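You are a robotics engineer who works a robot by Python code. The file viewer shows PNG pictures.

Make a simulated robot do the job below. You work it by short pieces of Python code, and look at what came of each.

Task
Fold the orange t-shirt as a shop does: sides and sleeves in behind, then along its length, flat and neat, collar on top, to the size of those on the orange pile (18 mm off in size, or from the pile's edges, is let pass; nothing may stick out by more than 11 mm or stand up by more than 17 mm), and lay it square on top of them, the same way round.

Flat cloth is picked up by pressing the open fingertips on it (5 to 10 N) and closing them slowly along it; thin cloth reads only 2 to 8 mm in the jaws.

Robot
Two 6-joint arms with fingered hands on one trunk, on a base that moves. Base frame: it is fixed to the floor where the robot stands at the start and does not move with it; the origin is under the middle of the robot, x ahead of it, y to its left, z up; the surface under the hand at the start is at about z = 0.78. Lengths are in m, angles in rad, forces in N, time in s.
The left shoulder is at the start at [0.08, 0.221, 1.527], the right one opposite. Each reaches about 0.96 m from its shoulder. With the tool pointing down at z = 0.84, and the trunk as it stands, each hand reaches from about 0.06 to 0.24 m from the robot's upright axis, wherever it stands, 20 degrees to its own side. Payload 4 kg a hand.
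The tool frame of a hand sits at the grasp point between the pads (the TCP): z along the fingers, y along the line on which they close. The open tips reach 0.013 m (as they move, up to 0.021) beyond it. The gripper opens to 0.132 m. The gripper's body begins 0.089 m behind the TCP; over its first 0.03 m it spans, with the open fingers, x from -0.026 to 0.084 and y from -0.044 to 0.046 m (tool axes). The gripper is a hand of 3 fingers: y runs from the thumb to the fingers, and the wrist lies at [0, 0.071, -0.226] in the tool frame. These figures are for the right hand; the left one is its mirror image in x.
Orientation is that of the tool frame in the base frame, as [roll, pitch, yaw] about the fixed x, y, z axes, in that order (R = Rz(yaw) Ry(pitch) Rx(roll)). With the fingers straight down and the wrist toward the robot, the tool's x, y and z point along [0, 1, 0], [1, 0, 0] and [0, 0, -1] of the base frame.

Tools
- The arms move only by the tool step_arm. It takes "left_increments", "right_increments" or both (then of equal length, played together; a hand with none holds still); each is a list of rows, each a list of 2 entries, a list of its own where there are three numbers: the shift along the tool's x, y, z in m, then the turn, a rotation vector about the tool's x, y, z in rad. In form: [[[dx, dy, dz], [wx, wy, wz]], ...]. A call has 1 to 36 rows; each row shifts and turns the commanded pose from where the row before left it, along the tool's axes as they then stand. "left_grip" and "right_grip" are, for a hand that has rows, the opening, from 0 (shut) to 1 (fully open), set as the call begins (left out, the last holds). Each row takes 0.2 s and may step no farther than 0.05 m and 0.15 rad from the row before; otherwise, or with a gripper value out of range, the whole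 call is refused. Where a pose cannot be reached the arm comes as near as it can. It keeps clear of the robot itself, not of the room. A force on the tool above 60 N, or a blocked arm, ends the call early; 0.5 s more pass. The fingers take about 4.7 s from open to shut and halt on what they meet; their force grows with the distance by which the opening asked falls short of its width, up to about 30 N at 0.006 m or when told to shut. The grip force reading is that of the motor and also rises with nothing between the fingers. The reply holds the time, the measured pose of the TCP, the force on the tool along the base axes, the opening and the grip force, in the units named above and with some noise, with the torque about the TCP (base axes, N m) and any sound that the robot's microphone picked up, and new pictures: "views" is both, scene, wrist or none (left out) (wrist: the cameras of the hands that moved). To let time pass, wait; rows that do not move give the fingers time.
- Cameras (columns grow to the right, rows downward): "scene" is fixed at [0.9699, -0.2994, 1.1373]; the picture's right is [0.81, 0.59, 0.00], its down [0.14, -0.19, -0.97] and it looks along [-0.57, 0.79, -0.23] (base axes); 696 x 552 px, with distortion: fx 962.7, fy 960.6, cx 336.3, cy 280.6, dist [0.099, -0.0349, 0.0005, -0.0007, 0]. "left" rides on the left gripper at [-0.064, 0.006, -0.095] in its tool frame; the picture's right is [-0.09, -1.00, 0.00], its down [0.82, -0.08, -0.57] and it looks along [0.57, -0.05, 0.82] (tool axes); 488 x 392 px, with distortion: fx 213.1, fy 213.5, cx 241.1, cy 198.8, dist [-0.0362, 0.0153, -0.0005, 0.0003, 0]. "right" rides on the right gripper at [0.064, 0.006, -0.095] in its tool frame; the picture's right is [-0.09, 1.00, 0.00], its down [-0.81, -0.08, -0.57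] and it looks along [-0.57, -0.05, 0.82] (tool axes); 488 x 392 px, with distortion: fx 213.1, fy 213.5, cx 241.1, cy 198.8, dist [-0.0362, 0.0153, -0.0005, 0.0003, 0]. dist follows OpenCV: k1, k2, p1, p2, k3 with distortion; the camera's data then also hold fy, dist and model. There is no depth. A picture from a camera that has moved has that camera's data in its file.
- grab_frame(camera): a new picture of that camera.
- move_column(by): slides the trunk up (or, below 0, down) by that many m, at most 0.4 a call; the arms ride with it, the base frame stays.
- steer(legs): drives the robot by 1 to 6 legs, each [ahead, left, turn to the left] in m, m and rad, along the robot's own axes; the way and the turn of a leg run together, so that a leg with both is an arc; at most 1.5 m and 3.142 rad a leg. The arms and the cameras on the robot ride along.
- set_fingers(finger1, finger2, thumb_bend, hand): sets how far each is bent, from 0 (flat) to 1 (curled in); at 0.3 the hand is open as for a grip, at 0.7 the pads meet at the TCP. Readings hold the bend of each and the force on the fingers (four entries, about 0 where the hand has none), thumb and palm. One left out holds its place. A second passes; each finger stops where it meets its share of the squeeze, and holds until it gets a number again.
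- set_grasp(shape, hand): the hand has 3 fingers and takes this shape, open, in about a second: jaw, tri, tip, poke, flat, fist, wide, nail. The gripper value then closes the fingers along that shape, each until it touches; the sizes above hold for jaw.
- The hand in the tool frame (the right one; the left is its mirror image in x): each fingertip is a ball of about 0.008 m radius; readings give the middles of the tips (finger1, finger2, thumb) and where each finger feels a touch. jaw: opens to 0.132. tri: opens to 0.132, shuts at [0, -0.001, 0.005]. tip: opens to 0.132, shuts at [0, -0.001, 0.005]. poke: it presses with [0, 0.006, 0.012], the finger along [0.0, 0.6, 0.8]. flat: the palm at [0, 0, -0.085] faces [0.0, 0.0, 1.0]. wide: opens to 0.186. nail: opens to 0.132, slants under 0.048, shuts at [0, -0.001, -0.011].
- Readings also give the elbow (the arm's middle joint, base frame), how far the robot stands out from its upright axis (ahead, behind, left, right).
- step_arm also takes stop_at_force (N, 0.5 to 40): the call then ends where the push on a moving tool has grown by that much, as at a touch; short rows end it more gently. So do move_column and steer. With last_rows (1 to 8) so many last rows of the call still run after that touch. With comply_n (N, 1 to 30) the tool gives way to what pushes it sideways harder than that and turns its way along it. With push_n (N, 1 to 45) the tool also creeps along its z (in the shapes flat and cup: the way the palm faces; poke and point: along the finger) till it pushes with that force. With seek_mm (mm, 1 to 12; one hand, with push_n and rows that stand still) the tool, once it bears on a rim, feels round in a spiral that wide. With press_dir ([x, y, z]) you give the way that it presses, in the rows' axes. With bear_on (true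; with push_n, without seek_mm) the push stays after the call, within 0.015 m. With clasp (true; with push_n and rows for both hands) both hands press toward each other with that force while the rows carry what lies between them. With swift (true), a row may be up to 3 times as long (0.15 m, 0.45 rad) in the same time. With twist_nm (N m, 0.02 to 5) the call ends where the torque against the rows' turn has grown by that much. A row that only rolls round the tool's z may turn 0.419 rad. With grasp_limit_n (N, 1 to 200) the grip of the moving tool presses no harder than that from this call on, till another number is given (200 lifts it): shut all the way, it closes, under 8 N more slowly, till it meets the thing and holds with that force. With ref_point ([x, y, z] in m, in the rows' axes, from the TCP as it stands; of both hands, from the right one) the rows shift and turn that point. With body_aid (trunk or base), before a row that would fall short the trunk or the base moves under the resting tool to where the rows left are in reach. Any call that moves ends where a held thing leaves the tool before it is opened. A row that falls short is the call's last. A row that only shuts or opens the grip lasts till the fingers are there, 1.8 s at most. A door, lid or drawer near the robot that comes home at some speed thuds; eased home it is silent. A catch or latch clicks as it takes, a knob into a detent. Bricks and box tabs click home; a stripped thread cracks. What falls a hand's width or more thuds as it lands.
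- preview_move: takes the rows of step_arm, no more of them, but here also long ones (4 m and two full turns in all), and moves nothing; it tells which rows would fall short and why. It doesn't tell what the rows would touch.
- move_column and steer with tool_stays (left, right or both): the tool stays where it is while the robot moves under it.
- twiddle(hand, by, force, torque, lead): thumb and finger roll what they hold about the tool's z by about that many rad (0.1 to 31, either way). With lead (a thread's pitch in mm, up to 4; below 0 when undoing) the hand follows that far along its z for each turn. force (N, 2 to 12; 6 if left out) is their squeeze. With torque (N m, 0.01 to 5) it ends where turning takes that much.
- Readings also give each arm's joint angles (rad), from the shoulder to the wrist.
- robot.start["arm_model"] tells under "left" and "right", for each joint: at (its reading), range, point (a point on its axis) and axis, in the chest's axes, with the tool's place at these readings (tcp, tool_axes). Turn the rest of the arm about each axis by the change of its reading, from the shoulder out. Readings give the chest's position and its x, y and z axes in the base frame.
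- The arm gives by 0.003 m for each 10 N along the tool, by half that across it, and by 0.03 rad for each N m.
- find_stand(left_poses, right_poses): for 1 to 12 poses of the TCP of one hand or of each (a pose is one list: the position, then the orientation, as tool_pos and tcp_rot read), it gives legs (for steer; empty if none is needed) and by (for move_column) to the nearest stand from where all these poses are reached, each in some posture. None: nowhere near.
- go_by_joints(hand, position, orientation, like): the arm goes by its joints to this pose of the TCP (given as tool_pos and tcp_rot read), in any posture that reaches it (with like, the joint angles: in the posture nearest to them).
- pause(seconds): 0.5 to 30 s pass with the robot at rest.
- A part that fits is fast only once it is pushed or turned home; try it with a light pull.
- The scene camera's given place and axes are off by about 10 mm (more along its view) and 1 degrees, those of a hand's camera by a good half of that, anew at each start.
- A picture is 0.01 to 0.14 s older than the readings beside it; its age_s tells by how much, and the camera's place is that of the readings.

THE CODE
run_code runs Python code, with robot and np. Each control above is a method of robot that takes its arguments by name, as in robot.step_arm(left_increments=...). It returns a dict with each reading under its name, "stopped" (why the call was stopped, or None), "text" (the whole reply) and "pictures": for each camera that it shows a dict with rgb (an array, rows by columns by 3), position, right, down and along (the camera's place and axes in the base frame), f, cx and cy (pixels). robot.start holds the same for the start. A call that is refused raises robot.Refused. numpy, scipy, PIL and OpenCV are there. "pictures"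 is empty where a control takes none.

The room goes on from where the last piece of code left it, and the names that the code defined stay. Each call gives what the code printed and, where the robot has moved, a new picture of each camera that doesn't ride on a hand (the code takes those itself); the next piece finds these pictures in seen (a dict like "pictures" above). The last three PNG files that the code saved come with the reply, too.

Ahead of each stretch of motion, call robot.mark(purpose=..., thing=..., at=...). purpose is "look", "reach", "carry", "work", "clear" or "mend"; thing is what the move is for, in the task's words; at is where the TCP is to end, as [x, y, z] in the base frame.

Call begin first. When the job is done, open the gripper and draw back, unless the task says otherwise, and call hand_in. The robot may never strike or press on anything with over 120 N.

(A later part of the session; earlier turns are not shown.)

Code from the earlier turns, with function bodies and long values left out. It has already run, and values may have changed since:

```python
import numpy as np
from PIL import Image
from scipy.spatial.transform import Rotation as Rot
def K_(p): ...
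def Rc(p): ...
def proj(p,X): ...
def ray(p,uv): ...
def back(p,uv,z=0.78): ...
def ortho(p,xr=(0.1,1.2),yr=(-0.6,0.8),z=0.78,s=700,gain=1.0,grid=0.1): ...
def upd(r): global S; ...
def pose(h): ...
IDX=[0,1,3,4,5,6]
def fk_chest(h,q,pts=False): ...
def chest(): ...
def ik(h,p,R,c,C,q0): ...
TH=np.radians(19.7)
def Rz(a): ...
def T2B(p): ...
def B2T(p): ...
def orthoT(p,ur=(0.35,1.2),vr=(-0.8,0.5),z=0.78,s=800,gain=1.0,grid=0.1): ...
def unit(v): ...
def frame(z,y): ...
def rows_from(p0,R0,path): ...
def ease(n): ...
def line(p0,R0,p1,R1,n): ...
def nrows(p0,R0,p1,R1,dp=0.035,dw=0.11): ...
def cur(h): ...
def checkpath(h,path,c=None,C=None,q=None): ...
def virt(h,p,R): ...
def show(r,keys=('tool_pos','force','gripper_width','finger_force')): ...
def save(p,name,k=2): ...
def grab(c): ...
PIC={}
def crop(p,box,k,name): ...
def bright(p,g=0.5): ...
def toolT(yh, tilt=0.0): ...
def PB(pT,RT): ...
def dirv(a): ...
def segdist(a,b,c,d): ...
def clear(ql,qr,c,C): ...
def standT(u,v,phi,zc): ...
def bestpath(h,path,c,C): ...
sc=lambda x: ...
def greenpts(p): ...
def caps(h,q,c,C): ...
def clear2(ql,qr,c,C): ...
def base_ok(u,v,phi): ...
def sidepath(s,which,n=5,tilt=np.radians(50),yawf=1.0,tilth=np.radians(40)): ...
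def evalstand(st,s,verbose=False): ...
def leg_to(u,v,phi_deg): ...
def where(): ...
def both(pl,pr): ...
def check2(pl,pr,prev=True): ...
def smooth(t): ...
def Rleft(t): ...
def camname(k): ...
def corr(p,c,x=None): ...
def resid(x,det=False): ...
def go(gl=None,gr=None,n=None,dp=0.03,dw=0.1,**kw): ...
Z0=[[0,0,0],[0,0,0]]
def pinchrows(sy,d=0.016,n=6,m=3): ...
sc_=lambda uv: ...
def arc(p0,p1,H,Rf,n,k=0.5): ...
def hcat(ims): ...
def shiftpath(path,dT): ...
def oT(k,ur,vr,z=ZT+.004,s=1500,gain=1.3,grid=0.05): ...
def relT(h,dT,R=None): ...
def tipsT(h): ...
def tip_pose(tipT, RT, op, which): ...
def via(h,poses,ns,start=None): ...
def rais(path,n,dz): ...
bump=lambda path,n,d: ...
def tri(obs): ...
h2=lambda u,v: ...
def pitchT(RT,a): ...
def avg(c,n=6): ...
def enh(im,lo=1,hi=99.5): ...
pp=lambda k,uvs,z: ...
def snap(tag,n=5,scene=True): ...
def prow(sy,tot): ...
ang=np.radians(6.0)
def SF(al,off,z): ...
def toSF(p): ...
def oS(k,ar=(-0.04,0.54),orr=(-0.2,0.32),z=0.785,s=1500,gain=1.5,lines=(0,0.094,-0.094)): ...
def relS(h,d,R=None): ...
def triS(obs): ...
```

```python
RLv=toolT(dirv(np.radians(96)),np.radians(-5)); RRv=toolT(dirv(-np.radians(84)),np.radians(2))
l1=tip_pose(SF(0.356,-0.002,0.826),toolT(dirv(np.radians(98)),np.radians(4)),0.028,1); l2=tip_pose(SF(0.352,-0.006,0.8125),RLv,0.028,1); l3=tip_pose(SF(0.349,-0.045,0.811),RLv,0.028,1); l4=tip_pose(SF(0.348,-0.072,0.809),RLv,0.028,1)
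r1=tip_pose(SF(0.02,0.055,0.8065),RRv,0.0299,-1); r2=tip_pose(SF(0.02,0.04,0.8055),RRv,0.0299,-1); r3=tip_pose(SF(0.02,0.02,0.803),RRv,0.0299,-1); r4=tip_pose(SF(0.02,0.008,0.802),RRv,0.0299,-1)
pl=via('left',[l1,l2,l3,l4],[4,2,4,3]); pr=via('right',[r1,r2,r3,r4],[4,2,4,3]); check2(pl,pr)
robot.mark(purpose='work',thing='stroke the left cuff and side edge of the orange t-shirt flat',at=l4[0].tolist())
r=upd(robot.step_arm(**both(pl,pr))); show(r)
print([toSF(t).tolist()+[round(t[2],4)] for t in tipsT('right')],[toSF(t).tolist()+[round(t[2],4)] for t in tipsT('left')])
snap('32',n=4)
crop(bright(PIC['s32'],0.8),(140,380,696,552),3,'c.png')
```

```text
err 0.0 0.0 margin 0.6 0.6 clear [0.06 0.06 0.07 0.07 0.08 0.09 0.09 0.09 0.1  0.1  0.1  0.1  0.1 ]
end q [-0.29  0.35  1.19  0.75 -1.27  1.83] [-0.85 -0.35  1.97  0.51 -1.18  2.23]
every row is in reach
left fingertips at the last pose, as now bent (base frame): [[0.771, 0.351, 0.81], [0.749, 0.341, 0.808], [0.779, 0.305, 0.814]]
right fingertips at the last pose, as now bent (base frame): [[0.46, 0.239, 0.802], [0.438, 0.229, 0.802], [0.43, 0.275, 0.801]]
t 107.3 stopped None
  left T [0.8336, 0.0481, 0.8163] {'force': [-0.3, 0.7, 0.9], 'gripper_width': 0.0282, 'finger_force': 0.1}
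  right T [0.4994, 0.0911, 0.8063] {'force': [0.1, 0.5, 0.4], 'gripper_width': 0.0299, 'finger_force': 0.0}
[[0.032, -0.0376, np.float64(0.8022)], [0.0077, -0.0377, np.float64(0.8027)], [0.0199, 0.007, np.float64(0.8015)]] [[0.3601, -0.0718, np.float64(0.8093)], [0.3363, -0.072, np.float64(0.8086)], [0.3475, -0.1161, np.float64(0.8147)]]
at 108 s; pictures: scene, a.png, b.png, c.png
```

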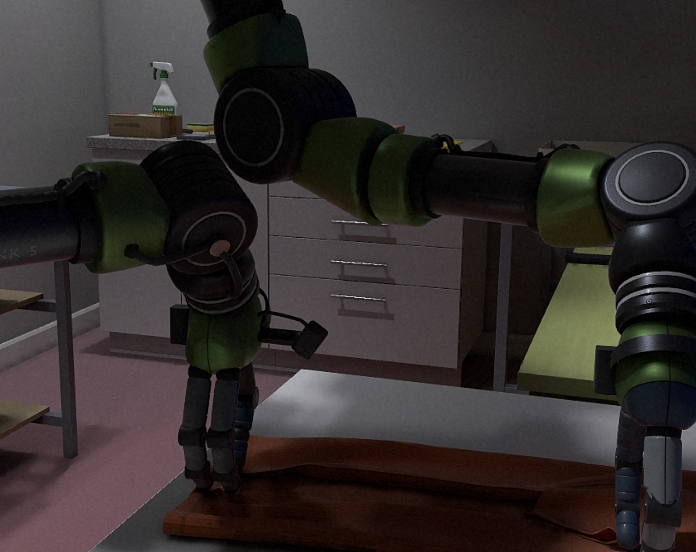

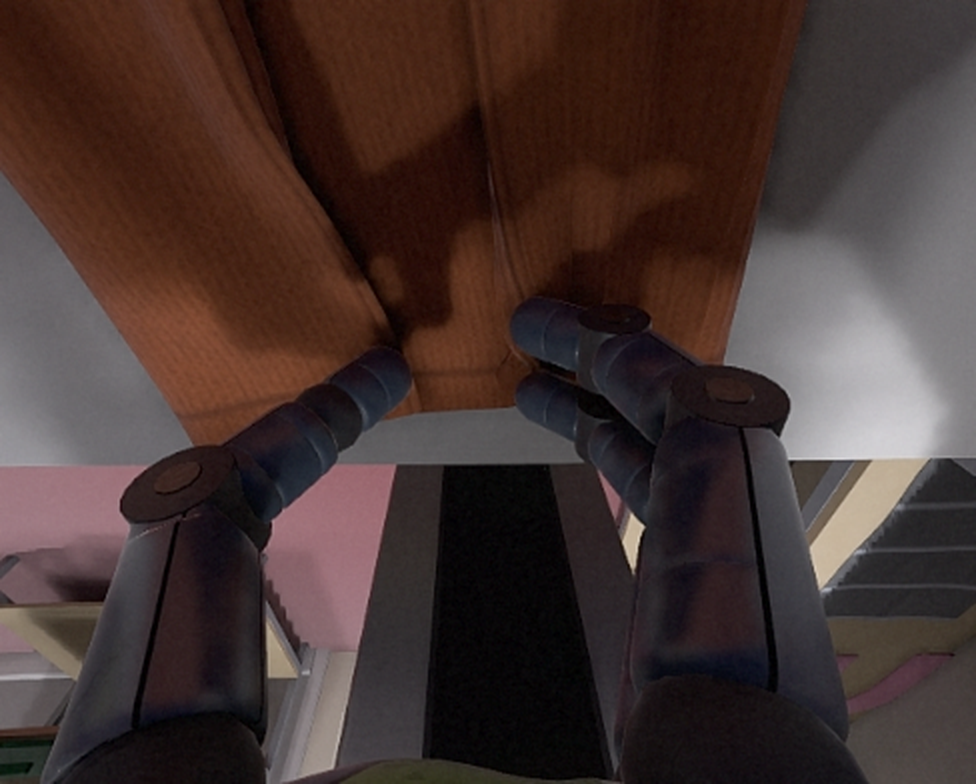

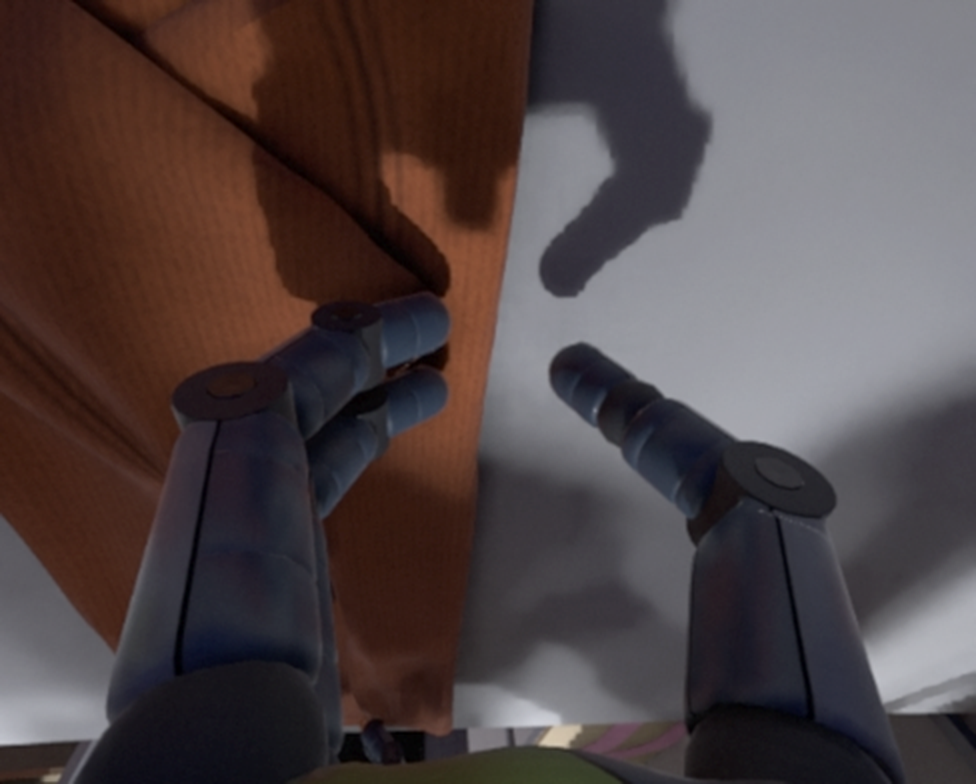

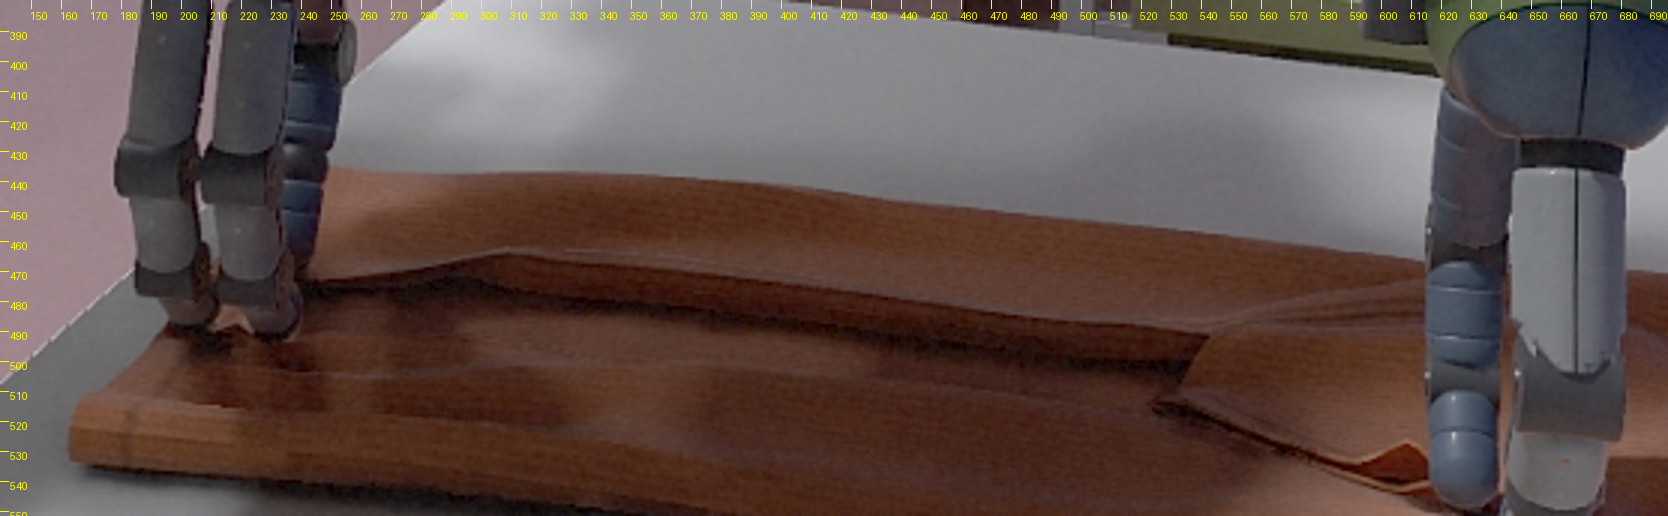

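```python
RL0=toolT(dirv(np.radians(96))); RR0=toolT(dirv(-np.radians(84)))
def pitchS(RT,a): return Rz(ang)@Rot.from_euler('y',-a).as_matrix()@Rz(-ang)@RT
gl=PB(SF(0.40,0.085,0.93),pitchS(RL0,np.radians(20))); gr=PB(SF(0.33,-0.095,0.93),pitchS(RR0,np.radians(20)))
l0=relT('left',[0,0,0.03]); r0=relT('right',[0,0,0.03]); 
lm=PB(SF(0.38,0.04,0.905),pitchS(RL0,np.radians(12))); rm=PB(SF(0.13,-0.07,0.90),pitchS(RR0,np.radians(12)))
pl=via('left',[l0,lm,gl],[2,5,6]); pr=via('right',[r0,rm,gr],[2,5,6]); check2(pl,pr)
robot.mark(purpose='reach',thing='shoulders of the orange t-shirt',at=T2B(SF(0.455,-0.08,0.8)).tolist())
r=upd(robot.step_arm(**both(pl,pr),left_grip=0.04/0.132,right_grip=0.04/0.132)); show(r)
snap('33',n=6)
hcat([oS(k,(-0.04,0.54),(-0.15,0.15),z=0.789,s=1600,gain=1.6) for k in('l33','r33','s33')]).save('b.png')
crop(bright(PIC['s33'],0.8),(140,380,696,552),3,'c.png')
print('wall behind',B2T(back(corr(PIC['r27'],'right'),[[215,318]],0.0)))
```

```text
err 0.0 0.0 margin 0.48 0.4 clear [0.1  0.09 0.09 0.1  0.11 0.12 0.14 0.13 0.12 0.11 0.1  0.11 0.1 ]
end q [ 0.02  0.19  1.73  0.67 -1.52  1.63] [-0.3   0.14  1.79  0.62 -1.47  1.72]
every row is in reach
left fingertips at the last pose, as now bent (base frame): [[0.74, 0.535, 0.93], [0.72, 0.525, 0.921], [0.749, 0.489, 0.927]]
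right fingertips at the last pose, as now bent (base frame): [[0.775, 0.304, 0.929], [0.754, 0.294, 0.921], [0.744, 0.34, 0.926]]
t 111.1 stopped None
  left T [0.8664, 0.2312, 0.9309] {'force': [0.7, -0.3, 0.3], 'gripper_width': 0.0398, 'finger_force': 0.1}
  right T [0.8161, 0.0462, 0.9304] {'force': [-0.6, 0.5, -0.3], 'gripper_width': 0.0413, 'finger_force': 0.1}
wall behind [[-1.40282324  0.46715662  0.        ]]
at 111 s; pictures: scene, a.png, b.png, c.png
```

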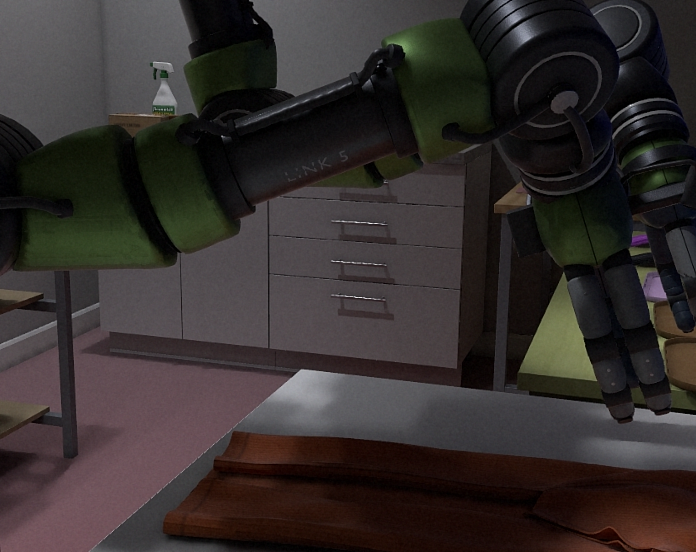

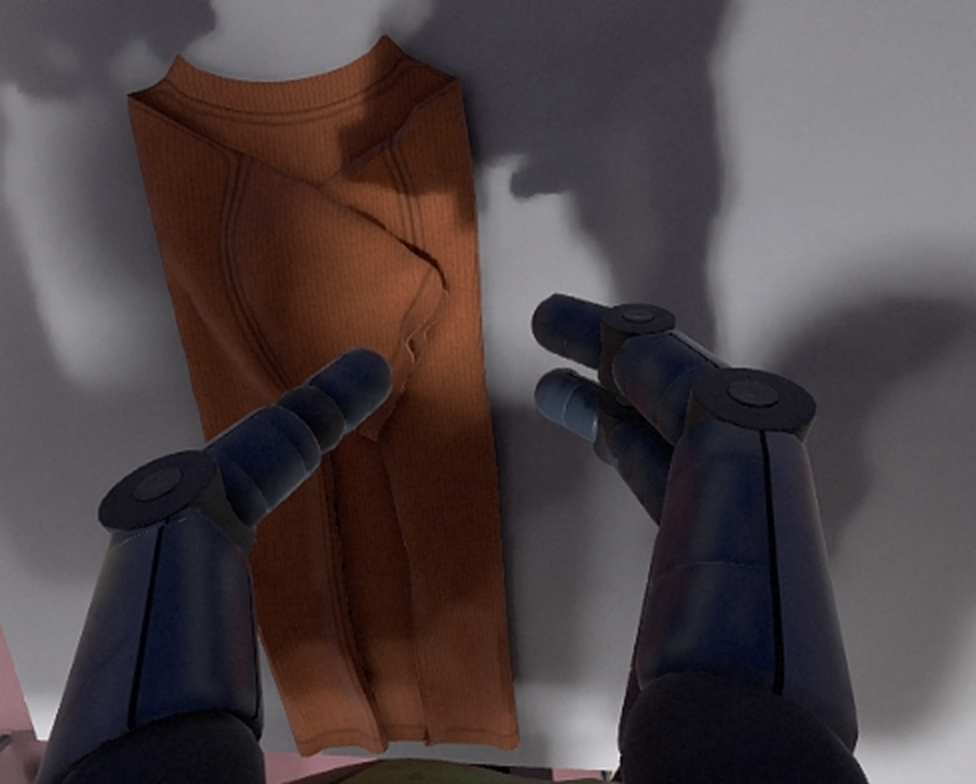

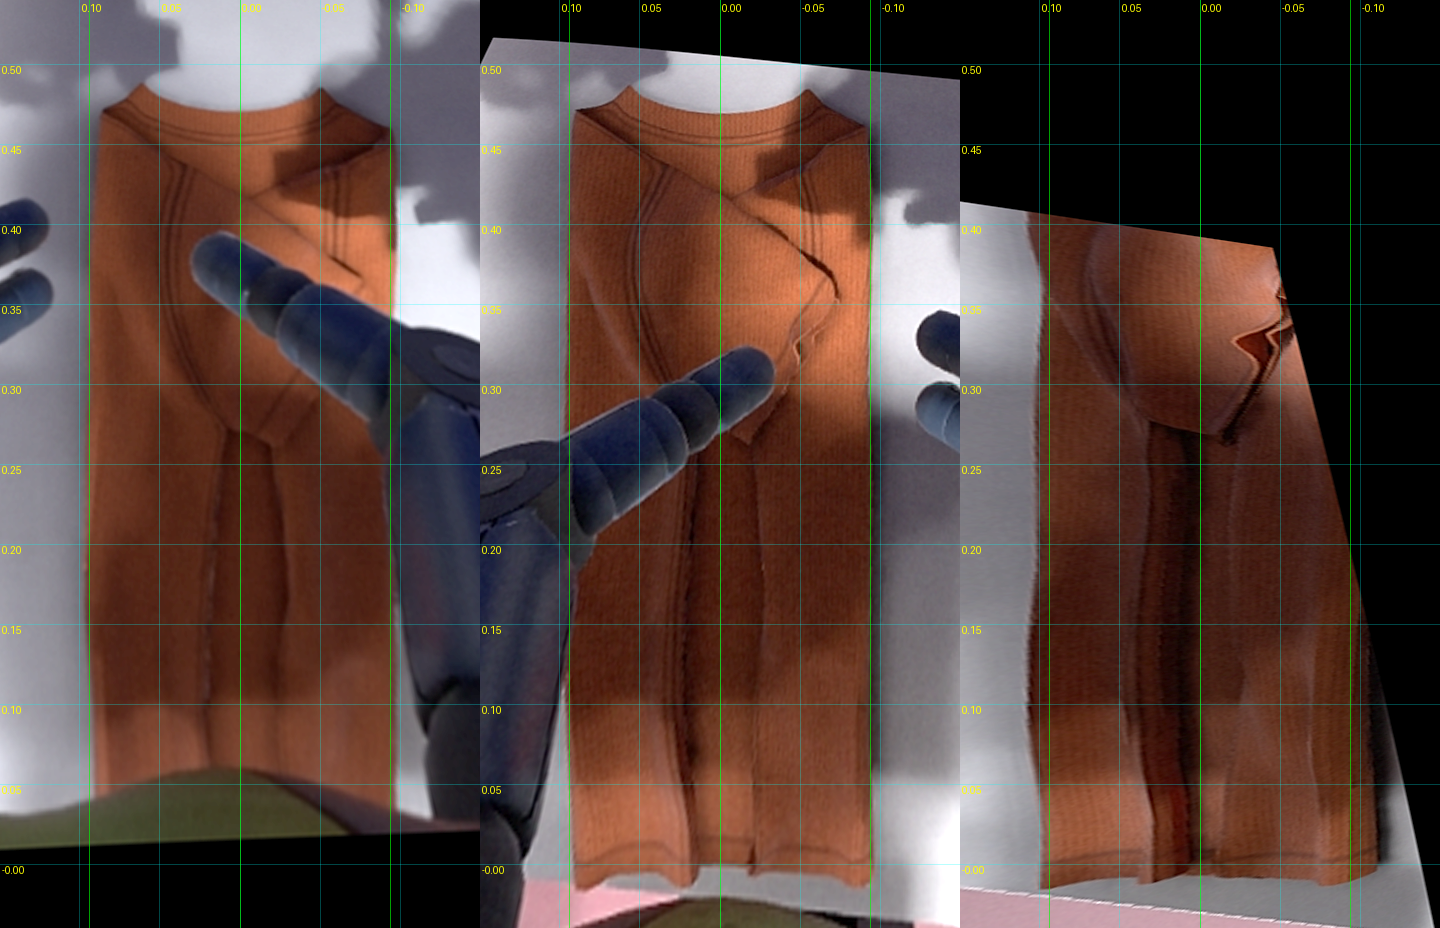

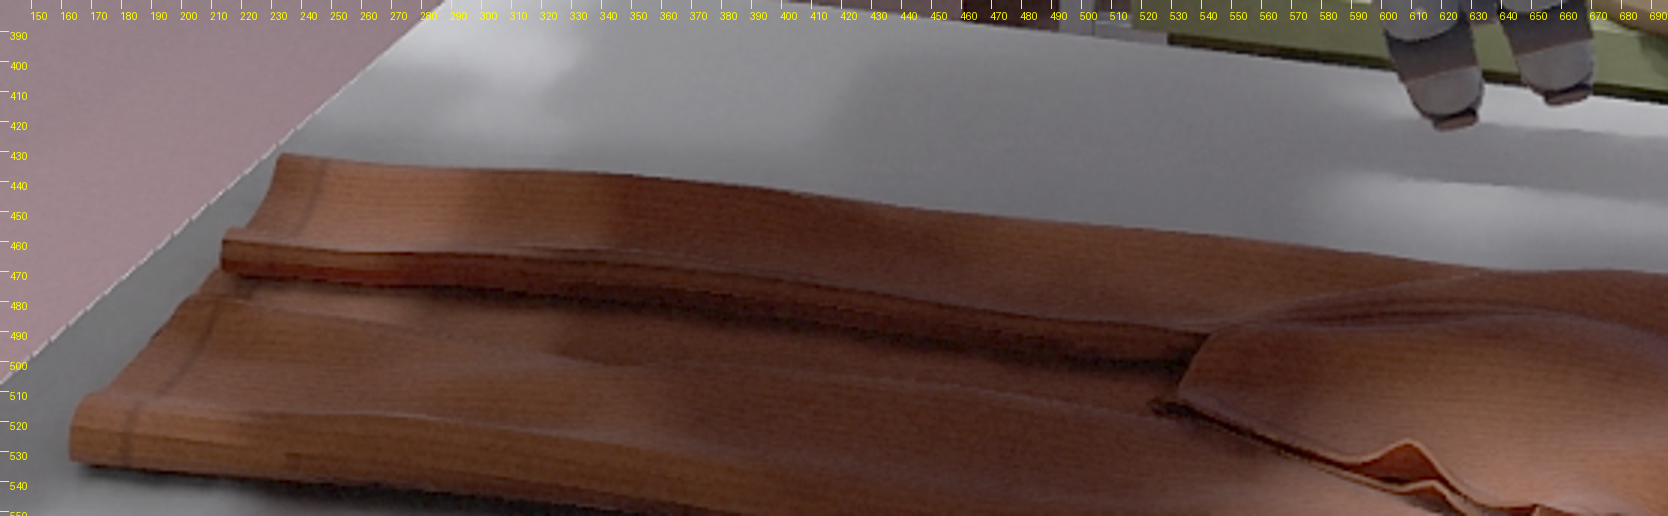

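```python
def shoulderR(s,yaw=28,lean=6,pitch=0):
    R=toolT(dirv(s*np.radians(yaw)))           # shirt frame: fingers forward and outward
    R=Rot.from_rotvec(-s*np.radians(lean)*dirv(s*np.radians(yaw))).as_matrix()@R   # wrist leans outward
    return Rz(ang)@Rot.from_euler('y',-np.radians(pitch)).as_matrix()@R
print(shoulderR(1).round(2),shoulderR(-1).round(2))
def foldpath(s,a0=0.436,a1=0.045,off=0.068,H=0.19,pit=(0,45,30),n=13,yaw=28,lean=6):
    out=[]
    for t in np.linspace(0,1,n):
        al=a0+(a1-a0)*t; z=0.797+0.03*t+H*(1-abs(2*t-1))
        p=np.interp(t,[0,0.5,1],pit)
        out.append(PB(SF(al,s*off,z),shoulderR(s,yaw,lean,p)))
    return out
for st in[(0.266,0.062,0,1.42),(0.266,0.062,0,1.33),(0.33,0.07,0,1.42),(0.33,0.07,0,1.38),(0.36,0.07,0,1.43),(0.1,0.1,0,1.42),(0.0,0.1,0,1.42),(-0.05,0.1,0,1.38)]:
    c,C=standT(st[0],st[1],np.radians(st[2]),st[3]); res={}
    for h,s in(('left',1),('right',-1)):
        res[h]=checkpath(h,foldpath(s),c,C,[0,0.6,0,1.0,0,-1.5,0.3])
        print(st,h,np.round([x[2] if x[1]<1e-3 else -x[1] for x in res[h]],2))
    print('   clear',np.round([clear(a[0],b[0],c,C) for a,b in zip(res['left'],res['right'])],3))
```

```text
[[-0.56  0.83  0.06]
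 [ 0.82  0.56 -0.09]
 [-0.1  -0.   -0.99]] [[ 0.37  0.93  0.04]
 [ 0.92 -0.37  0.1 ]
 [ 0.1  -0.   -0.99]]
(0.266, 0.062, 0, 1.42) left [-0.01 -0.04 -0.09 -0.14 -0.19 -0.24 -0.28 -0.29 -0.29 -0.29 -0.28 -0.28 -0.26]
(0.266, 0.062, 0, 1.42) right [-0.04 -0.01 -0.06 -0.11 -0.16 -0.2  -0.25 -0.25 -0.25 -0.25 -0.25 -0.25 -0.24]
   clear [ 0.011  0.002 -0.007 -0.015 -0.016 -0.038 -0.041 -0.041 -0.028 -0.036 -0.028  0.063  0.065]
(0.266, 0.062, 0, 1.33) left [-0.01 -0.04 -0.04 -0.04 -0.03 -0.02 -0.02 -0.01 -0.01 -0.    0.01  0.04  0.09]
(0.266, 0.062, 0, 1.33) right [-0.01 -0.04 -0.08 -0.13 -0.18 -0.22 -0.26 -0.27 -0.28 -0.28 -0.28 -0.28 -0.28]
   clear [-0.001 -0.001  0.03   0.056  0.089  0.108  0.112  0.107  0.103  0.096  0.087  0.074  0.058]
(0.33, 0.07, 0, 1.42) left [ 0.07 -0.   -0.    0.    0.05  0.13  0.04  0.06  0.09  0.13  0.19  0.25  0.31]
(0.33, 0.07, 0, 1.42) right [0.22 0.11 0.06 0.06 0.09 0.15 0.18 0.19 0.2  0.23 0.28 0.33 0.39]
   clear [-0.003 -0.004 -0.004 -0.003 -0.003 -0.003 -0.003 -0.003 -0.003 -0.003 -0.003 -0.003 -0.003]
(0.33, 0.07, 0, 1.38) left [-0.01 -0.02 -0.02 -0.02 -0.01  0.   -0.02 -0.01 -0.01  0.02  0.07  0.13  0.2 ]
(0.33, 0.07, 0, 1.38) right [ 0.13  0.   -0.01 -0.01 -0.    0.03  0.09  0.1   0.11  0.13  0.17  0.21  0.27]
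   clear [-0.005 -0.006 -0.006 -0.005 -0.004 -0.003 -0.005 -0.005 -0.004 -0.003 -0.003 -0.003 -0.003]
(0.36, 0.07, 0, 1.43) left [ 0.04 -0.   -0.    0.02  0.09  0.16  0.01  0.04  0.08  0.13  0.2   0.27  0.29]
(0.36, 0.07, 0, 1.43) right [0.23 0.1  0.07 0.09 0.13 0.2  0.15 0.16 0.19 0.23 0.28 0.34 0.41]
   clear [-0.003 -0.004 -0.004 -0.003 -0.003 -0.003 -0.003 -0.003 -0.003 -0.003 -0.003 -0.003 -0.003]
(0.1, 0.1, 0, 1.42) left [-0.11 -0.06 -0.01 -0.04 -0.09 -0.14 -0.18 -0.19 -0.19 -0.2  -0.2  -0.2  -0.2 ]
(0.1, 0.1, 0, 1.42) right [-0.13 -0.08 -0.03  0.32  0.21  0.18  0.19  0.2   0.21  0.23  0.26  0.3   0.34]
   clear [0.024 0.015 0.005 0.007 0.032 0.054 0.082 0.086 0.089 0.087 0.085 0.083 0.08 ]
(0.0, 0.1, 0, 1.42) left [-0.17 -0.12 -0.07 -0.02  0.4   0.32  0.3   0.3   0.3   0.31  0.33  0.36  0.39]
(0.0, 0.1, 0, 1.42) right [-0.2  -0.15 -0.1  -0.05  0.39  0.34  0.3   0.28  0.27  0.27  0.28  0.3   0.32]
   clear [ 0.035  0.026  0.017  0.008 -0.003 -0.003 -0.003 -0.003 -0.003 -0.003 -0.003 -0.003 -0.003]
(-0.05, 0.1, 0, 1.38) left [-0.19 -0.14 -0.09 -0.05  0.37  0.33  0.28  0.26  0.25  0.25  0.26  0.27  0.29]
(-0.05, 0.1, 0, 1.38) right [-0.22 -0.17 -0.12 -0.07 -0.02  0.38  0.29  0.26  0.24  0.22  0.22  0.22  0.23]
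   clear [ 0.039  0.03   0.021  0.012  0.002 -0.003 -0.003 -0.003 -0.003 -0.003 -0.003 -0.003 -0.003]
at 111 s; pictures: none, as the robot has not moved
```

```python
for yaw in(135,145,155):
  for st in[(0.266,0.062,0,1.42),(0.266,0.062,0,1.36),(0.2,0.12,0,1.3),(0.1,0.12,0,1.36),(0.0,0.12,0,1.36)]:
    c,C=standT(st[0],st[1],np.radians(st[2]),st[3]); res={}
    for h,s in(('left',1),('right',-1)):
        res[h]=checkpath(h,foldpath(s,a0=0.447,off=0.076,yaw=yaw,lean=0,pit=(0,20,20),n=9),c,C,[0,0.3,0,1.4,0.4,-1.0,2.5])
        print(yaw,st,h,np.round([x[2] if x[1]<1e-3 else -x[1] for x in res[h]],2),res[h][0][0][IDX].round(2),res[h][-1][0][IDX].round(2))
    print('   clear',np.round(min([clear(a[0],b[0],c,C) for a,b in zip(res['left'],res['right'])]),3))
```

```text
135 (0.266, 0.062, 0, 1.42) left [ 0.7   0.61  0.55  0.42  0.17  0.17  0.21  0.06 -0.02] [-0.02  0.4   1.08  0.5  -0.96  2.3 ] [-0.6  -0.84  2.17 -0.08 -0.37  3.  ]
135 (0.266, 0.062, 0, 1.42) right [ 0.68  0.53  0.45  0.38  0.32  0.27  0.15 -0.01 -0.02] [-0.32  0.62  0.71  0.51 -0.79  2.31] [-0.85 -0.64  2.11 -0.07 -0.51  3.  ]
   clear 0.062
135 (0.266, 0.062, 0, 1.36) left [ 0.6   0.53  0.48  0.3   0.06  0.03  0.05  0.08 -0.02] [-0.02  0.38  1.29  0.45 -1.13  2.4 ] [-0.61 -0.89  2.36 -0.08 -0.51  3.  ]
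135 (0.266, 0.062, 0, 1.36) right [ 0.56  0.46  0.39  0.34  0.23  0.18  0.15 -0.   -0.02] [-0.32  0.56  1.    0.43 -0.99  2.44] [-0.86 -0.66  2.3  -0.07 -0.68  3.  ]
   clear 0.062
135 (0.2, 0.12, 0, 1.3) left [ 0.49  0.4   0.34  0.3   0.2   0.12  0.08  0.02 -0.02] [-0.12  0.6   1.1   0.39 -1.12  2.51] [-0.66 -0.6   2.44 -0.09 -0.89  3.  ]
135 (0.2, 0.12, 0, 1.3) right [0.67 0.56 0.49 0.44 0.27 0.18 0.12 0.1  0.12] [-0.2   0.73  0.87  0.48 -1.08  2.34] [-0.49 -0.62  2.44  0.21 -0.88  2.59]
   clear 0.062
135 (0.1, 0.12, 0, 1.36) left [-0.03 -0.02 -0.08 -0.14 -0.19 -0.21 -0.23 -0.24 -0.25] [-0.11  0.99  0.21  0.65 -0.58  2.13] [-0.53  0.95  0.03 -0.12 -0.96  3.  ]
135 (0.1, 0.12, 0, 1.36) right [-0.06  0.45  0.67  0.59  0.54  0.55  0.48  0.45  0.45] [-0.18  0.99  0.21  0.75 -0.6   1.93] [-0.3  -0.36  2.11  0.42 -0.87  2.33]
   clear 0.059
135 (0.0, 0.12, 0, 1.36) left [-0.11 -0.04  0.62  0.49  0.42  0.4   0.39  0.36  0.31] [-0.1   1.    0.21  0.79 -0.43  1.96] [-0.36 -0.13  1.92  0.13 -0.83  2.69]
135 (0.0, 0.12, 0, 1.36) right [-0.13 -0.07 -0.    0.72  0.63  0.64  0.66  0.69  0.68] [-0.17  1.01  0.21  0.88 -0.47  1.76] [-0.21 -0.09  1.88  0.49 -0.94  2.26]
   clear 0.062
145 (0.266, 0.062, 0, 1.42) left [ 0.48  0.39  0.34  0.29  0.17  0.17  0.   -0.01 -0.03] [-0.04  0.38  1.11  0.38 -0.89  2.53] [-0.49 -0.85  2.16  0.01 -0.32  3.  ]
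145 (0.266, 0.062, 0, 1.42) right [ 0.43  0.3   0.23  0.17  0.1   0.01 -0.01 -0.03 -0.04] [-0.34  0.59  0.76  0.36 -0.73  2.57] [-0.75 -0.66  2.11  0.03 -0.46  3.  ]
   clear 0.062
145 (0.266, 0.062, 0, 1.36) left [ 0.4   0.34  0.29  0.25  0.05  0.03  0.02 -0.01 -0.03] [-0.04  0.36  1.32  0.34 -1.06  2.6 ] [-0.49 -0.9   2.36  0.01 -0.46  3.  ]
145 (0.266, 0.062, 0, 1.36) right [ 0.33  0.25  0.19  0.15  0.1   0.03 -0.01 -0.03 -0.04] [-0.34  0.54  1.03  0.3  -0.93  2.67] [-0.75 -0.68  2.29  0.02 -0.62  3.  ]
   clear 0.062
145 (0.2, 0.12, 0, 1.3) left [ 0.28  0.21  0.16  0.13  0.1   0.05 -0.01 -0.02 -0.04] [-0.14  0.58  1.13  0.27 -1.07  2.72] [-0.55 -0.63  2.44  0.   -0.83  3.  ]
145 (0.2, 0.12, 0, 1.3) right [0.46 0.37 0.32 0.28 0.25 0.16 0.11 0.1  0.09] [-0.21  0.71  0.92  0.37 -1.03  2.55] [-0.57 -0.63  2.44 -0.01 -0.81  2.92]
   clear 0.062
145 (0.1, 0.12, 0, 1.36) left [-0.03 -0.03 -0.09 -0.14 -0.19 -0.21 -0.23 -0.24 -0.25] [-0.12  0.99  0.21  0.5  -0.5   2.4 ] [-0.46  0.95  0.03 -0.03 -0.95  3.  ]
145 (0.1, 0.12, 0, 1.36) right [-0.05  0.55  0.46  0.4   0.36  0.37  0.38  0.4   0.4 ] [-0.19  0.99  0.21  0.65 -0.51  2.15] [-0.34 -0.37  2.12  0.26 -0.77  2.6 ]
   clear 0.059
145 (0.0, 0.12, 0, 1.36) left [-0.1  -0.04  0.37  0.27  0.22  0.2   0.16  0.11  0.02] [-0.11  1.    0.21  0.65 -0.35  2.22] [-0.4  -0.13  1.92 -0.06 -0.79  2.98]
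145 (0.0, 0.12, 0, 1.36) right [-0.13 -0.06  0.33  0.51  0.44  0.45  0.46  0.48  0.51] [-0.18  1.01  0.21  0.81 -0.38  1.97] [-0.24 -0.11  1.89  0.36 -0.84  2.49]
   clear 0.062
155 (0.266, 0.062, 0, 1.42) left [ 0.23  0.16  0.11  0.06  0.   -0.01 -0.02 -0.03 -0.04] [-0.06  0.36  1.14  0.23 -0.84  2.78] [-0.38 -0.87  2.16  0.1  -0.28  3.  ]
155 (0.266, 0.062, 0, 1.42) right [ 0.14  0.05 -0.   -0.01 -0.02 -0.03 -0.04 -0.05 -0.06] [-0.36  0.58  0.79  0.18 -0.69  2.86] [-0.66 -0.68  2.1   0.13 -0.4   3.  ]
   clear 0.062
155 (0.266, 0.062, 0, 1.36) left [ 0.18  0.13  0.09  0.05  0.   -0.01 -0.02 -0.03 -0.04] [-0.06  0.35  1.34  0.2  -1.01  2.83] [-0.37 -0.92  2.35  0.1  -0.41  3.  ]
155 (0.266, 0.062, 0, 1.36) right [ 0.09  0.03 -0.   -0.01 -0.01 -0.03 -0.04 -0.05 -0.06] [-0.36  0.53  1.05  0.15 -0.9   2.91] [-0.65 -0.71  2.29  0.12 -0.55  3.  ]
   clear 0.062
155 (0.2, 0.12, 0, 1.3) left [ 0.06  0.01 -0.   -0.01 -0.01 -0.02 -0.04 -0.05 -0.06] [-0.16  0.57  1.15  0.13 -1.04  2.94] [-0.43 -0.67  2.44  0.1  -0.75  3.  ]
155 (0.2, 0.12, 0, 1.3) right [ 0.23  0.17  0.13  0.11  0.08  0.07  0.03 -0.01 -0.02] [-0.23  0.69  0.96  0.24 -0.98  2.77] [-0.5  -0.64  2.44  0.01 -0.78  3.  ]
   clear 0.062
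155 (0.1, 0.12, 0, 1.36) left [-0.03  0.09  0.03  0.   -0.   -0.01 -0.02 -0.03 -0.04] [-0.14  0.98  0.21  0.29 -0.44  2.73] [-0.39 -0.4   2.13  0.04 -0.71  3.  ]
155 (0.1, 0.12, 0, 1.36) right [-0.05  0.35  0.25  0.2   0.17  0.17  0.16  0.14  0.09] [-0.21  0.99  0.21  0.48 -0.43  2.44] [-0.39 -0.38  2.12  0.05 -0.72  2.92]
   clear 0.062
155 (0.0, 0.12, 0, 1.36) left [-0.1  -0.04  0.1   0.05  0.02 -0.   -0.01 -0.02 -0.02] [-0.12  1.    0.21  0.41 -0.28  2.59] [-0.34 -0.14  1.92  0.01 -0.76  3.  ]
155 (0.0, 0.12, 0, 1.36) right [-0.12 -0.06  0.43  0.29  0.24  0.24  0.24  0.24  0.24] [-0.19  1.01  0.21  0.66 -0.3   2.24] [-0.28 -0.12  1.9   0.19 -0.77  2.76]
   clear 0.062
at 111 s; pictures: none, as the robot has not moved
```

```python
def handS(s,yaw,tilt=0.,pitch=0.):
    return Rz(ang)@Rot.from_euler('y',-np.radians(pitch)).as_matrix()@toolT(dirv(s*np.radians(yaw)),np.radians(tilt))
OP=0.032
gl=tip_pose(SF(0.476,0.048,0.812),handS(1,148,4),OP,-1); gr=tip_pose(SF(0.474,-0.050,0.812),handS(-1,148,4),OP,-1)
up=lambda g,dz:(g[0]+[0,0,dz],g[1])
pl=line(*cur('left'),*up(gl,0.02),12)+via('left',[gl],[2],up(gl,0.02)); pr=line(*cur('right'),*up(gr,0.02),12)+via('right',[gr],[2],up(gr,0.02))
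ol,o_r=check2(pl,pr)
if max(x[1] for x in ol+o_r)<1e-3:
    robot.mark(purpose='reach',thing='shoulders of the orange t-shirt',at=gr[0].tolist())
    r=upd(robot.step_arm(**both(pl,pr),left_grip=OP/0.132,right_grip=OP/0.132)); show(r)
    def tips(): print({h:[toSF(t).tolist()+[round(float(t[2]),4)] for t in tipsT(h)] for h in('left','right')})
    tips(); snap('34',n=4)
    hcat([oS(k,(0.33,0.54),(-0.13,0.13),z=0.786,s=2800,gain=1.6) for k in('l34','r34')]).save('c.png')
```

```text
err 0.0 0.0 margin 0.3 0.25 clear [0.09 0.09 0.08 0.07 0.06 0.05 0.04 0.03 0.03 0.03 0.03 0.02 0.02 0.02]
end q [-0.09  0.45  1.07  0.26 -0.95  2.68] [-0.37  0.68  0.69  0.24 -0.78  2.73]
every row is in reach
left fingertips at the last pose, as now bent (base frame): [[0.773, 0.527, 0.814], [0.77, 0.503, 0.813], [0.828, 0.509, 0.811]]
right fingertips at the last pose, as now bent (base frame): [[0.847, 0.369, 0.815], [0.826, 0.382, 0.815], [0.867, 0.424, 0.812]]
t 114.7 stopped None
  left T [0.9257, 0.2131, 0.817] {'force': [0.3, -0.8, -0.1], 'gripper_width': 0.0316, 'finger_force': 0.1}
  right T [0.9367, 0.0896, 0.817] {'force': [0.4, 0.5, 0.4], 'gripper_width': 0.0319, 'finger_force': 0.0}
{'left': [[0.4423, 0.0852, 0.8132], [0.4291, 0.0634, 0.8137], [0.4776, 0.0481, 0.8121]], 'right': [[0.4399, -0.0857, 0.8134], [0.4289, -0.0654, 0.8135], [0.476, -0.0504, 0.8106]]}
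at 115 s; pictures: scene, a.png, b.png, c.png
```

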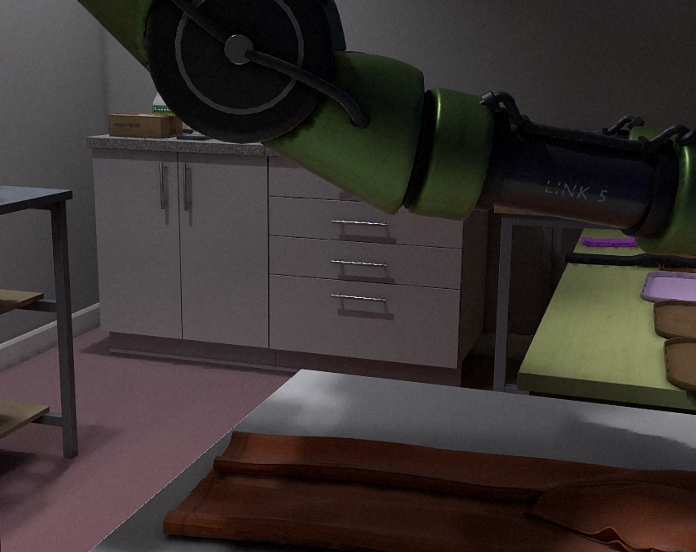

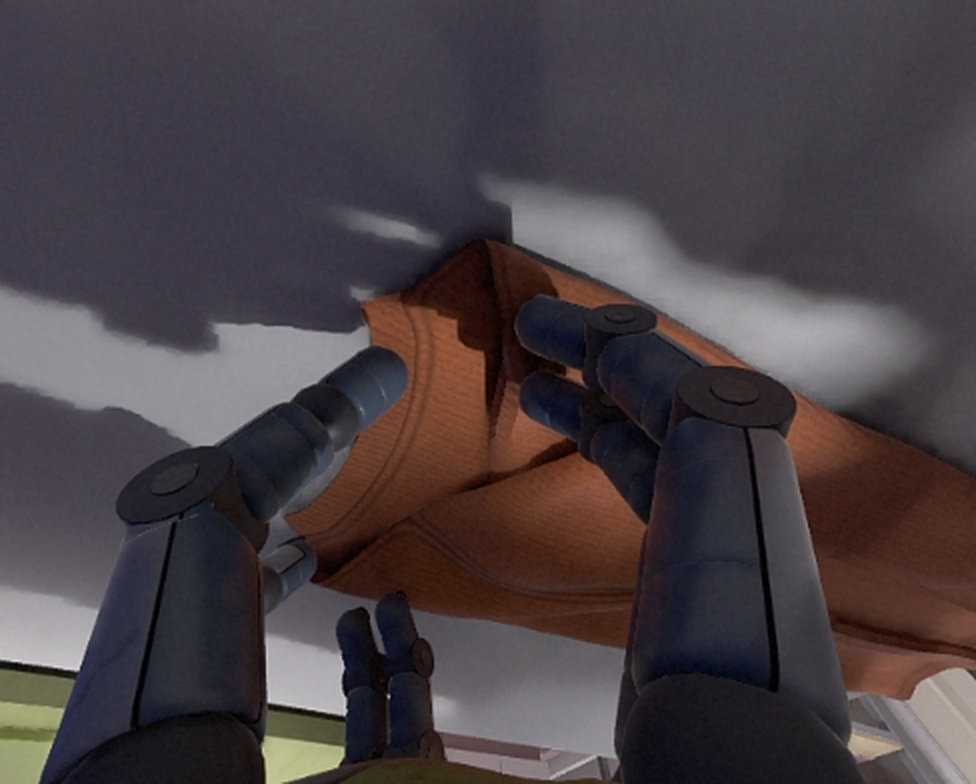

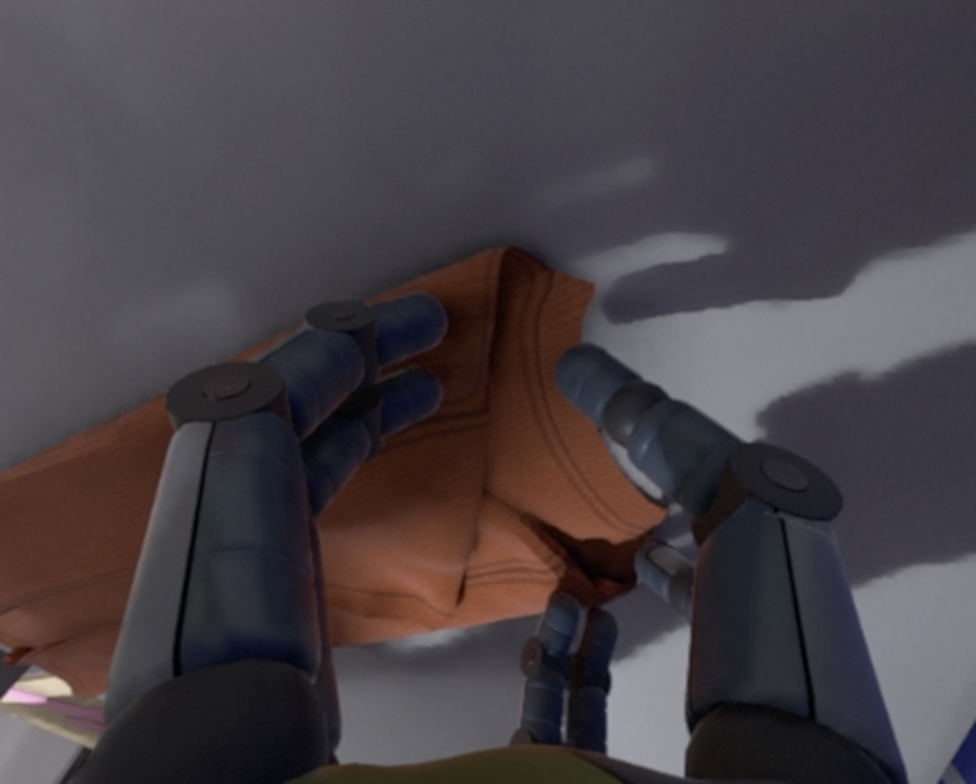

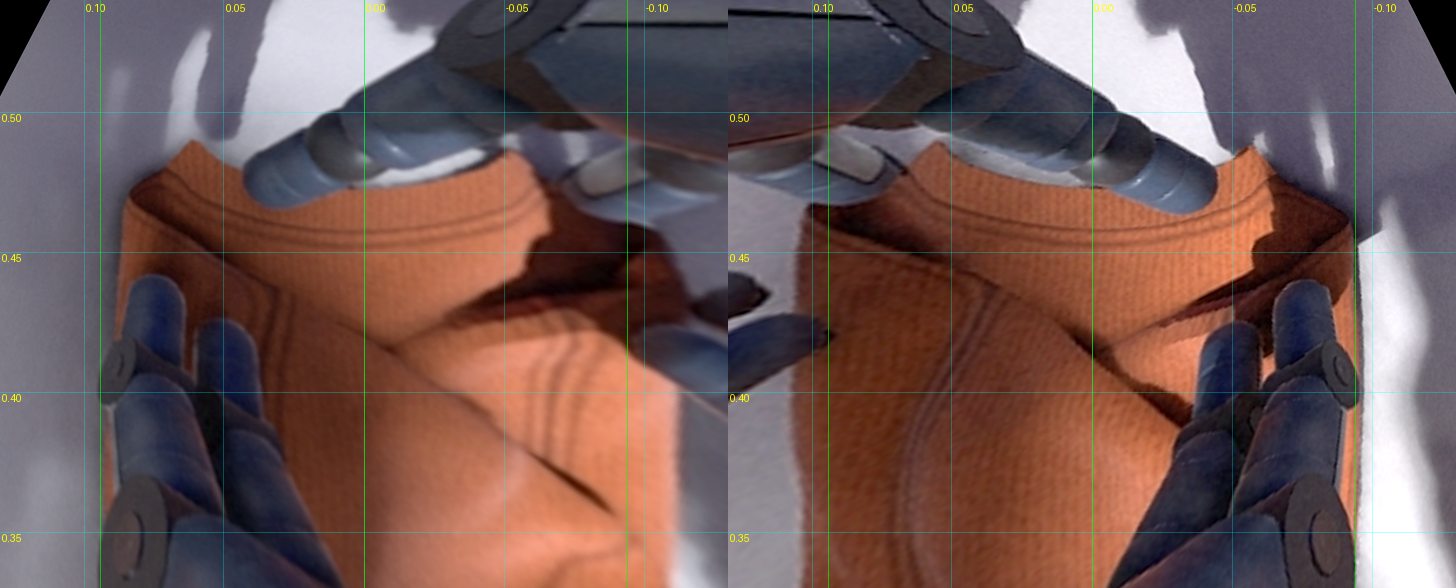

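```python
YL,YR=158,155
gl=tip_pose(SF(0.4775,0.056,0.795),handS(1,YL,4),OP,-1); gr=tip_pose(SF(0.4755,-0.056,0.795),handS(-1,YR,4),OP,-1)
pl=line(*cur('left'),*gl,4); pr=line(*cur('right'),*gr,4); ol,o_r=check2(pl,pr)
r=upd(robot.step_arm(**both(pl,pr))); show(r)
r=upd(robot.step_arm(left_increments=[Z0]*6,right_increments=[Z0]*6,push_n=6)); show(r); tips()
snap('35',n=3)
```

```text
err 0.0 0.0 margin 0.1 0.11 clear [0.03 0.03 0.03 0.03]
end q [-0.1   0.44  1.04  0.14 -0.86  2.9 ] [-0.38  0.69  0.62  0.15 -0.69  2.89]
every row is in reach
left fingertips at the last pose, as now bent (base frame): [[0.772, 0.525, 0.798], [0.774, 0.501, 0.798], [0.822, 0.516, 0.795]]
right fingertips at the last pose, as now bent (base frame): [[0.846, 0.37, 0.798], [0.828, 0.386, 0.798], [0.868, 0.415, 0.796]]
t 116.0 stopped None
  left T [0.9242, 0.2166, 0.8009] {'force': [0.6, -0.8, 0.2], 'gripper_width': 0.0316, 'finger_force': 0.0}
  right T [0.9367, 0.0863, 0.8015] {'force': [-0.5, 0.2, 0.7], 'gripper_width': 0.0319, 'finger_force': 0.0}
t 117.9 stopped None
  left T [0.9246, 0.2165, 0.7969] {'force': [0.0, 0.6, 6.2], 'gripper_width': 0.0315, 'finger_force': 0.1}
  right T [0.9367, 0.0864, 0.7972] {'force': [0.4, -0.7, 7.3], 'gripper_width': 0.0312, 'finger_force': 0.0}
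{'left': [[0.4376, 0.0857, 0.793], [0.4284, 0.0621, 0.7934], [0.4783, 0.0555, 0.7926]], 'right': [[0.4369, -0.0869, 0.7935], [0.427, -0.0659, 0.7923], [0.4749, -0.0555, 0.7907]]}
at 118 s; pictures: scene, a.png, b.png
```

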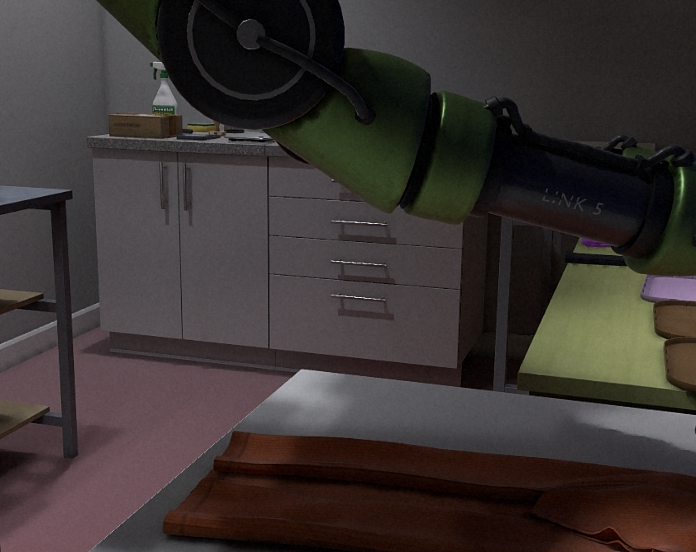

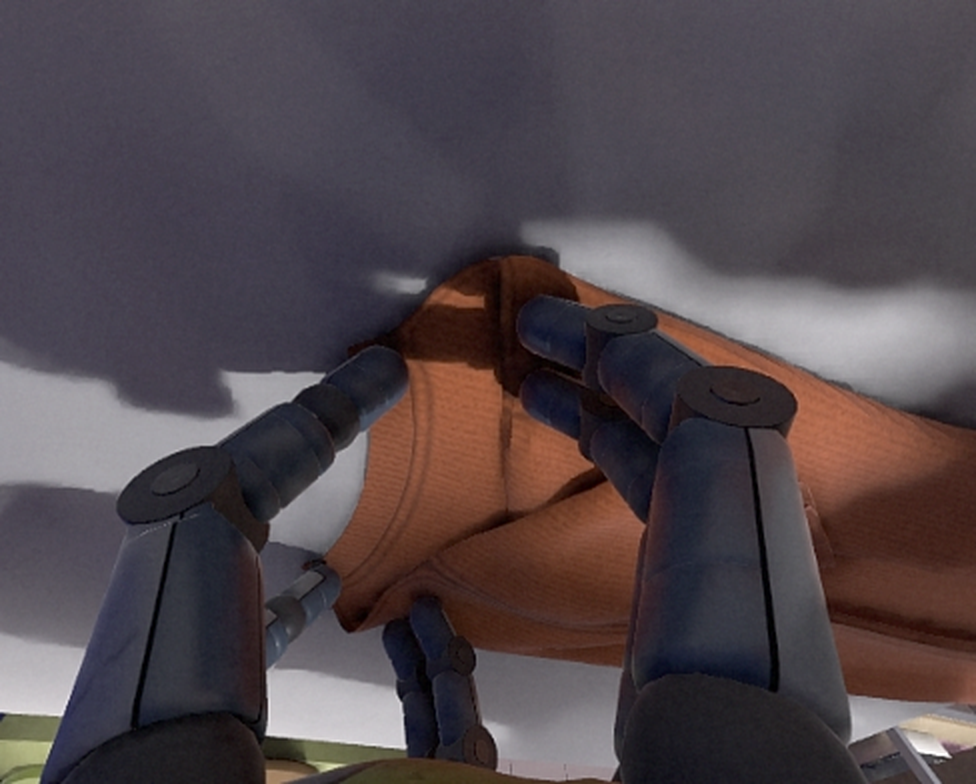

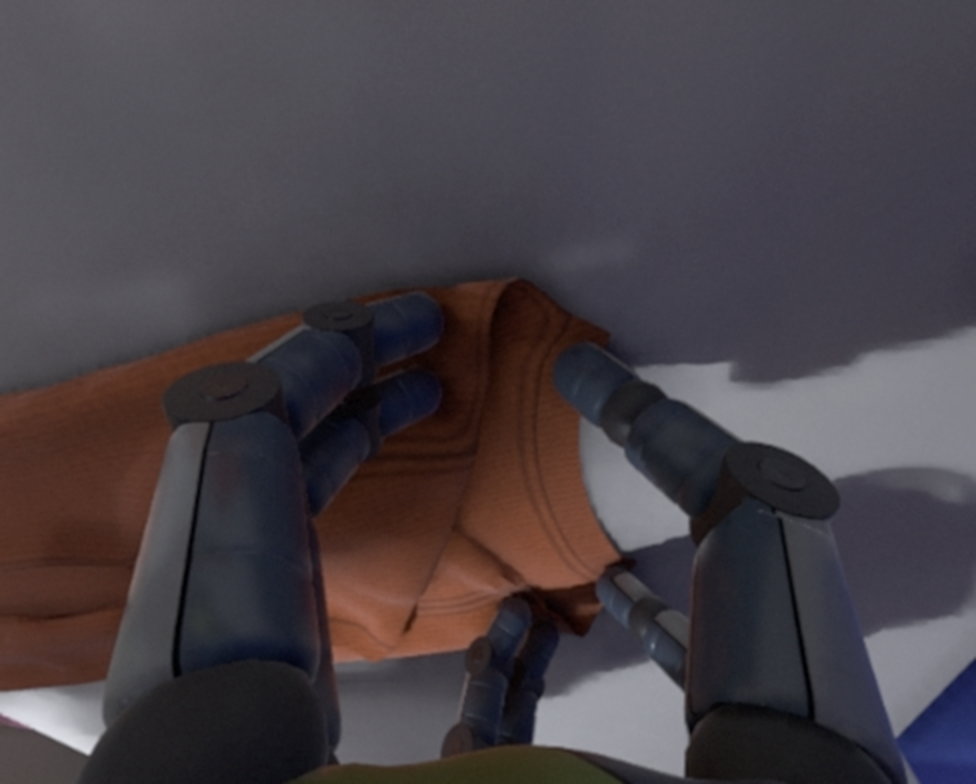

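```python
def crow(h,dS,w0=(0,0,0)):
    R=cur(h)[1]; d=R.T@T2B(Rz(ang)@np.array(dS,float)); w=np.array([0.34,0.16,0.16,0.16,0.12,0.06])
    rows=[[(d*x).tolist(),[0,0,0]] for x in w]+[Z0]*3; rows[0][1]=list(w0); return rows
dl=0.0195*dirv(np.radians(YL))+[0,-0.005,0]; dr=0.0195*dirv(-np.radians(YR))+[0,0.006,0]
robot.mark(purpose='work',thing='pinch the shoulders of the orange t-shirt',at=relS('right',dr)[0].tolist())
r=upd(robot.step_arm(left_increments=crow('left',dl,(-0.03,0,0)),right_increments=crow('right',dr),left_grip=0,right_grip=0,push_n=6)); show(r); tips()
snap('36',n=3)
save(PIC['r36'],'a.png'); save(PIC['l36'],'b.png')
```

```text
t 120.3 stopped None
  left T [0.9063, 0.2165, 0.7968] {'force': [0.8, -1.5, 3.0], 'gripper_width': 0.0008, 'finger_force': 29.7}
  right T [0.9189, 0.0825, 0.7963] {'force': [0.6, 2.1, 1.9], 'gripper_width': 0.0, 'finger_force': 30.4}
{'left': [[0.4406, 0.0792, 0.793], [0.4295, 0.0572, 0.7932], [0.4458, 0.0635, 0.7928]], 'right': [[0.4403, -0.0801, 0.7927], [0.4316, -0.0574, 0.7925], [0.438, -0.0673, 0.7944]]}
at 120 s; pictures: scene, a.png, b.png
```

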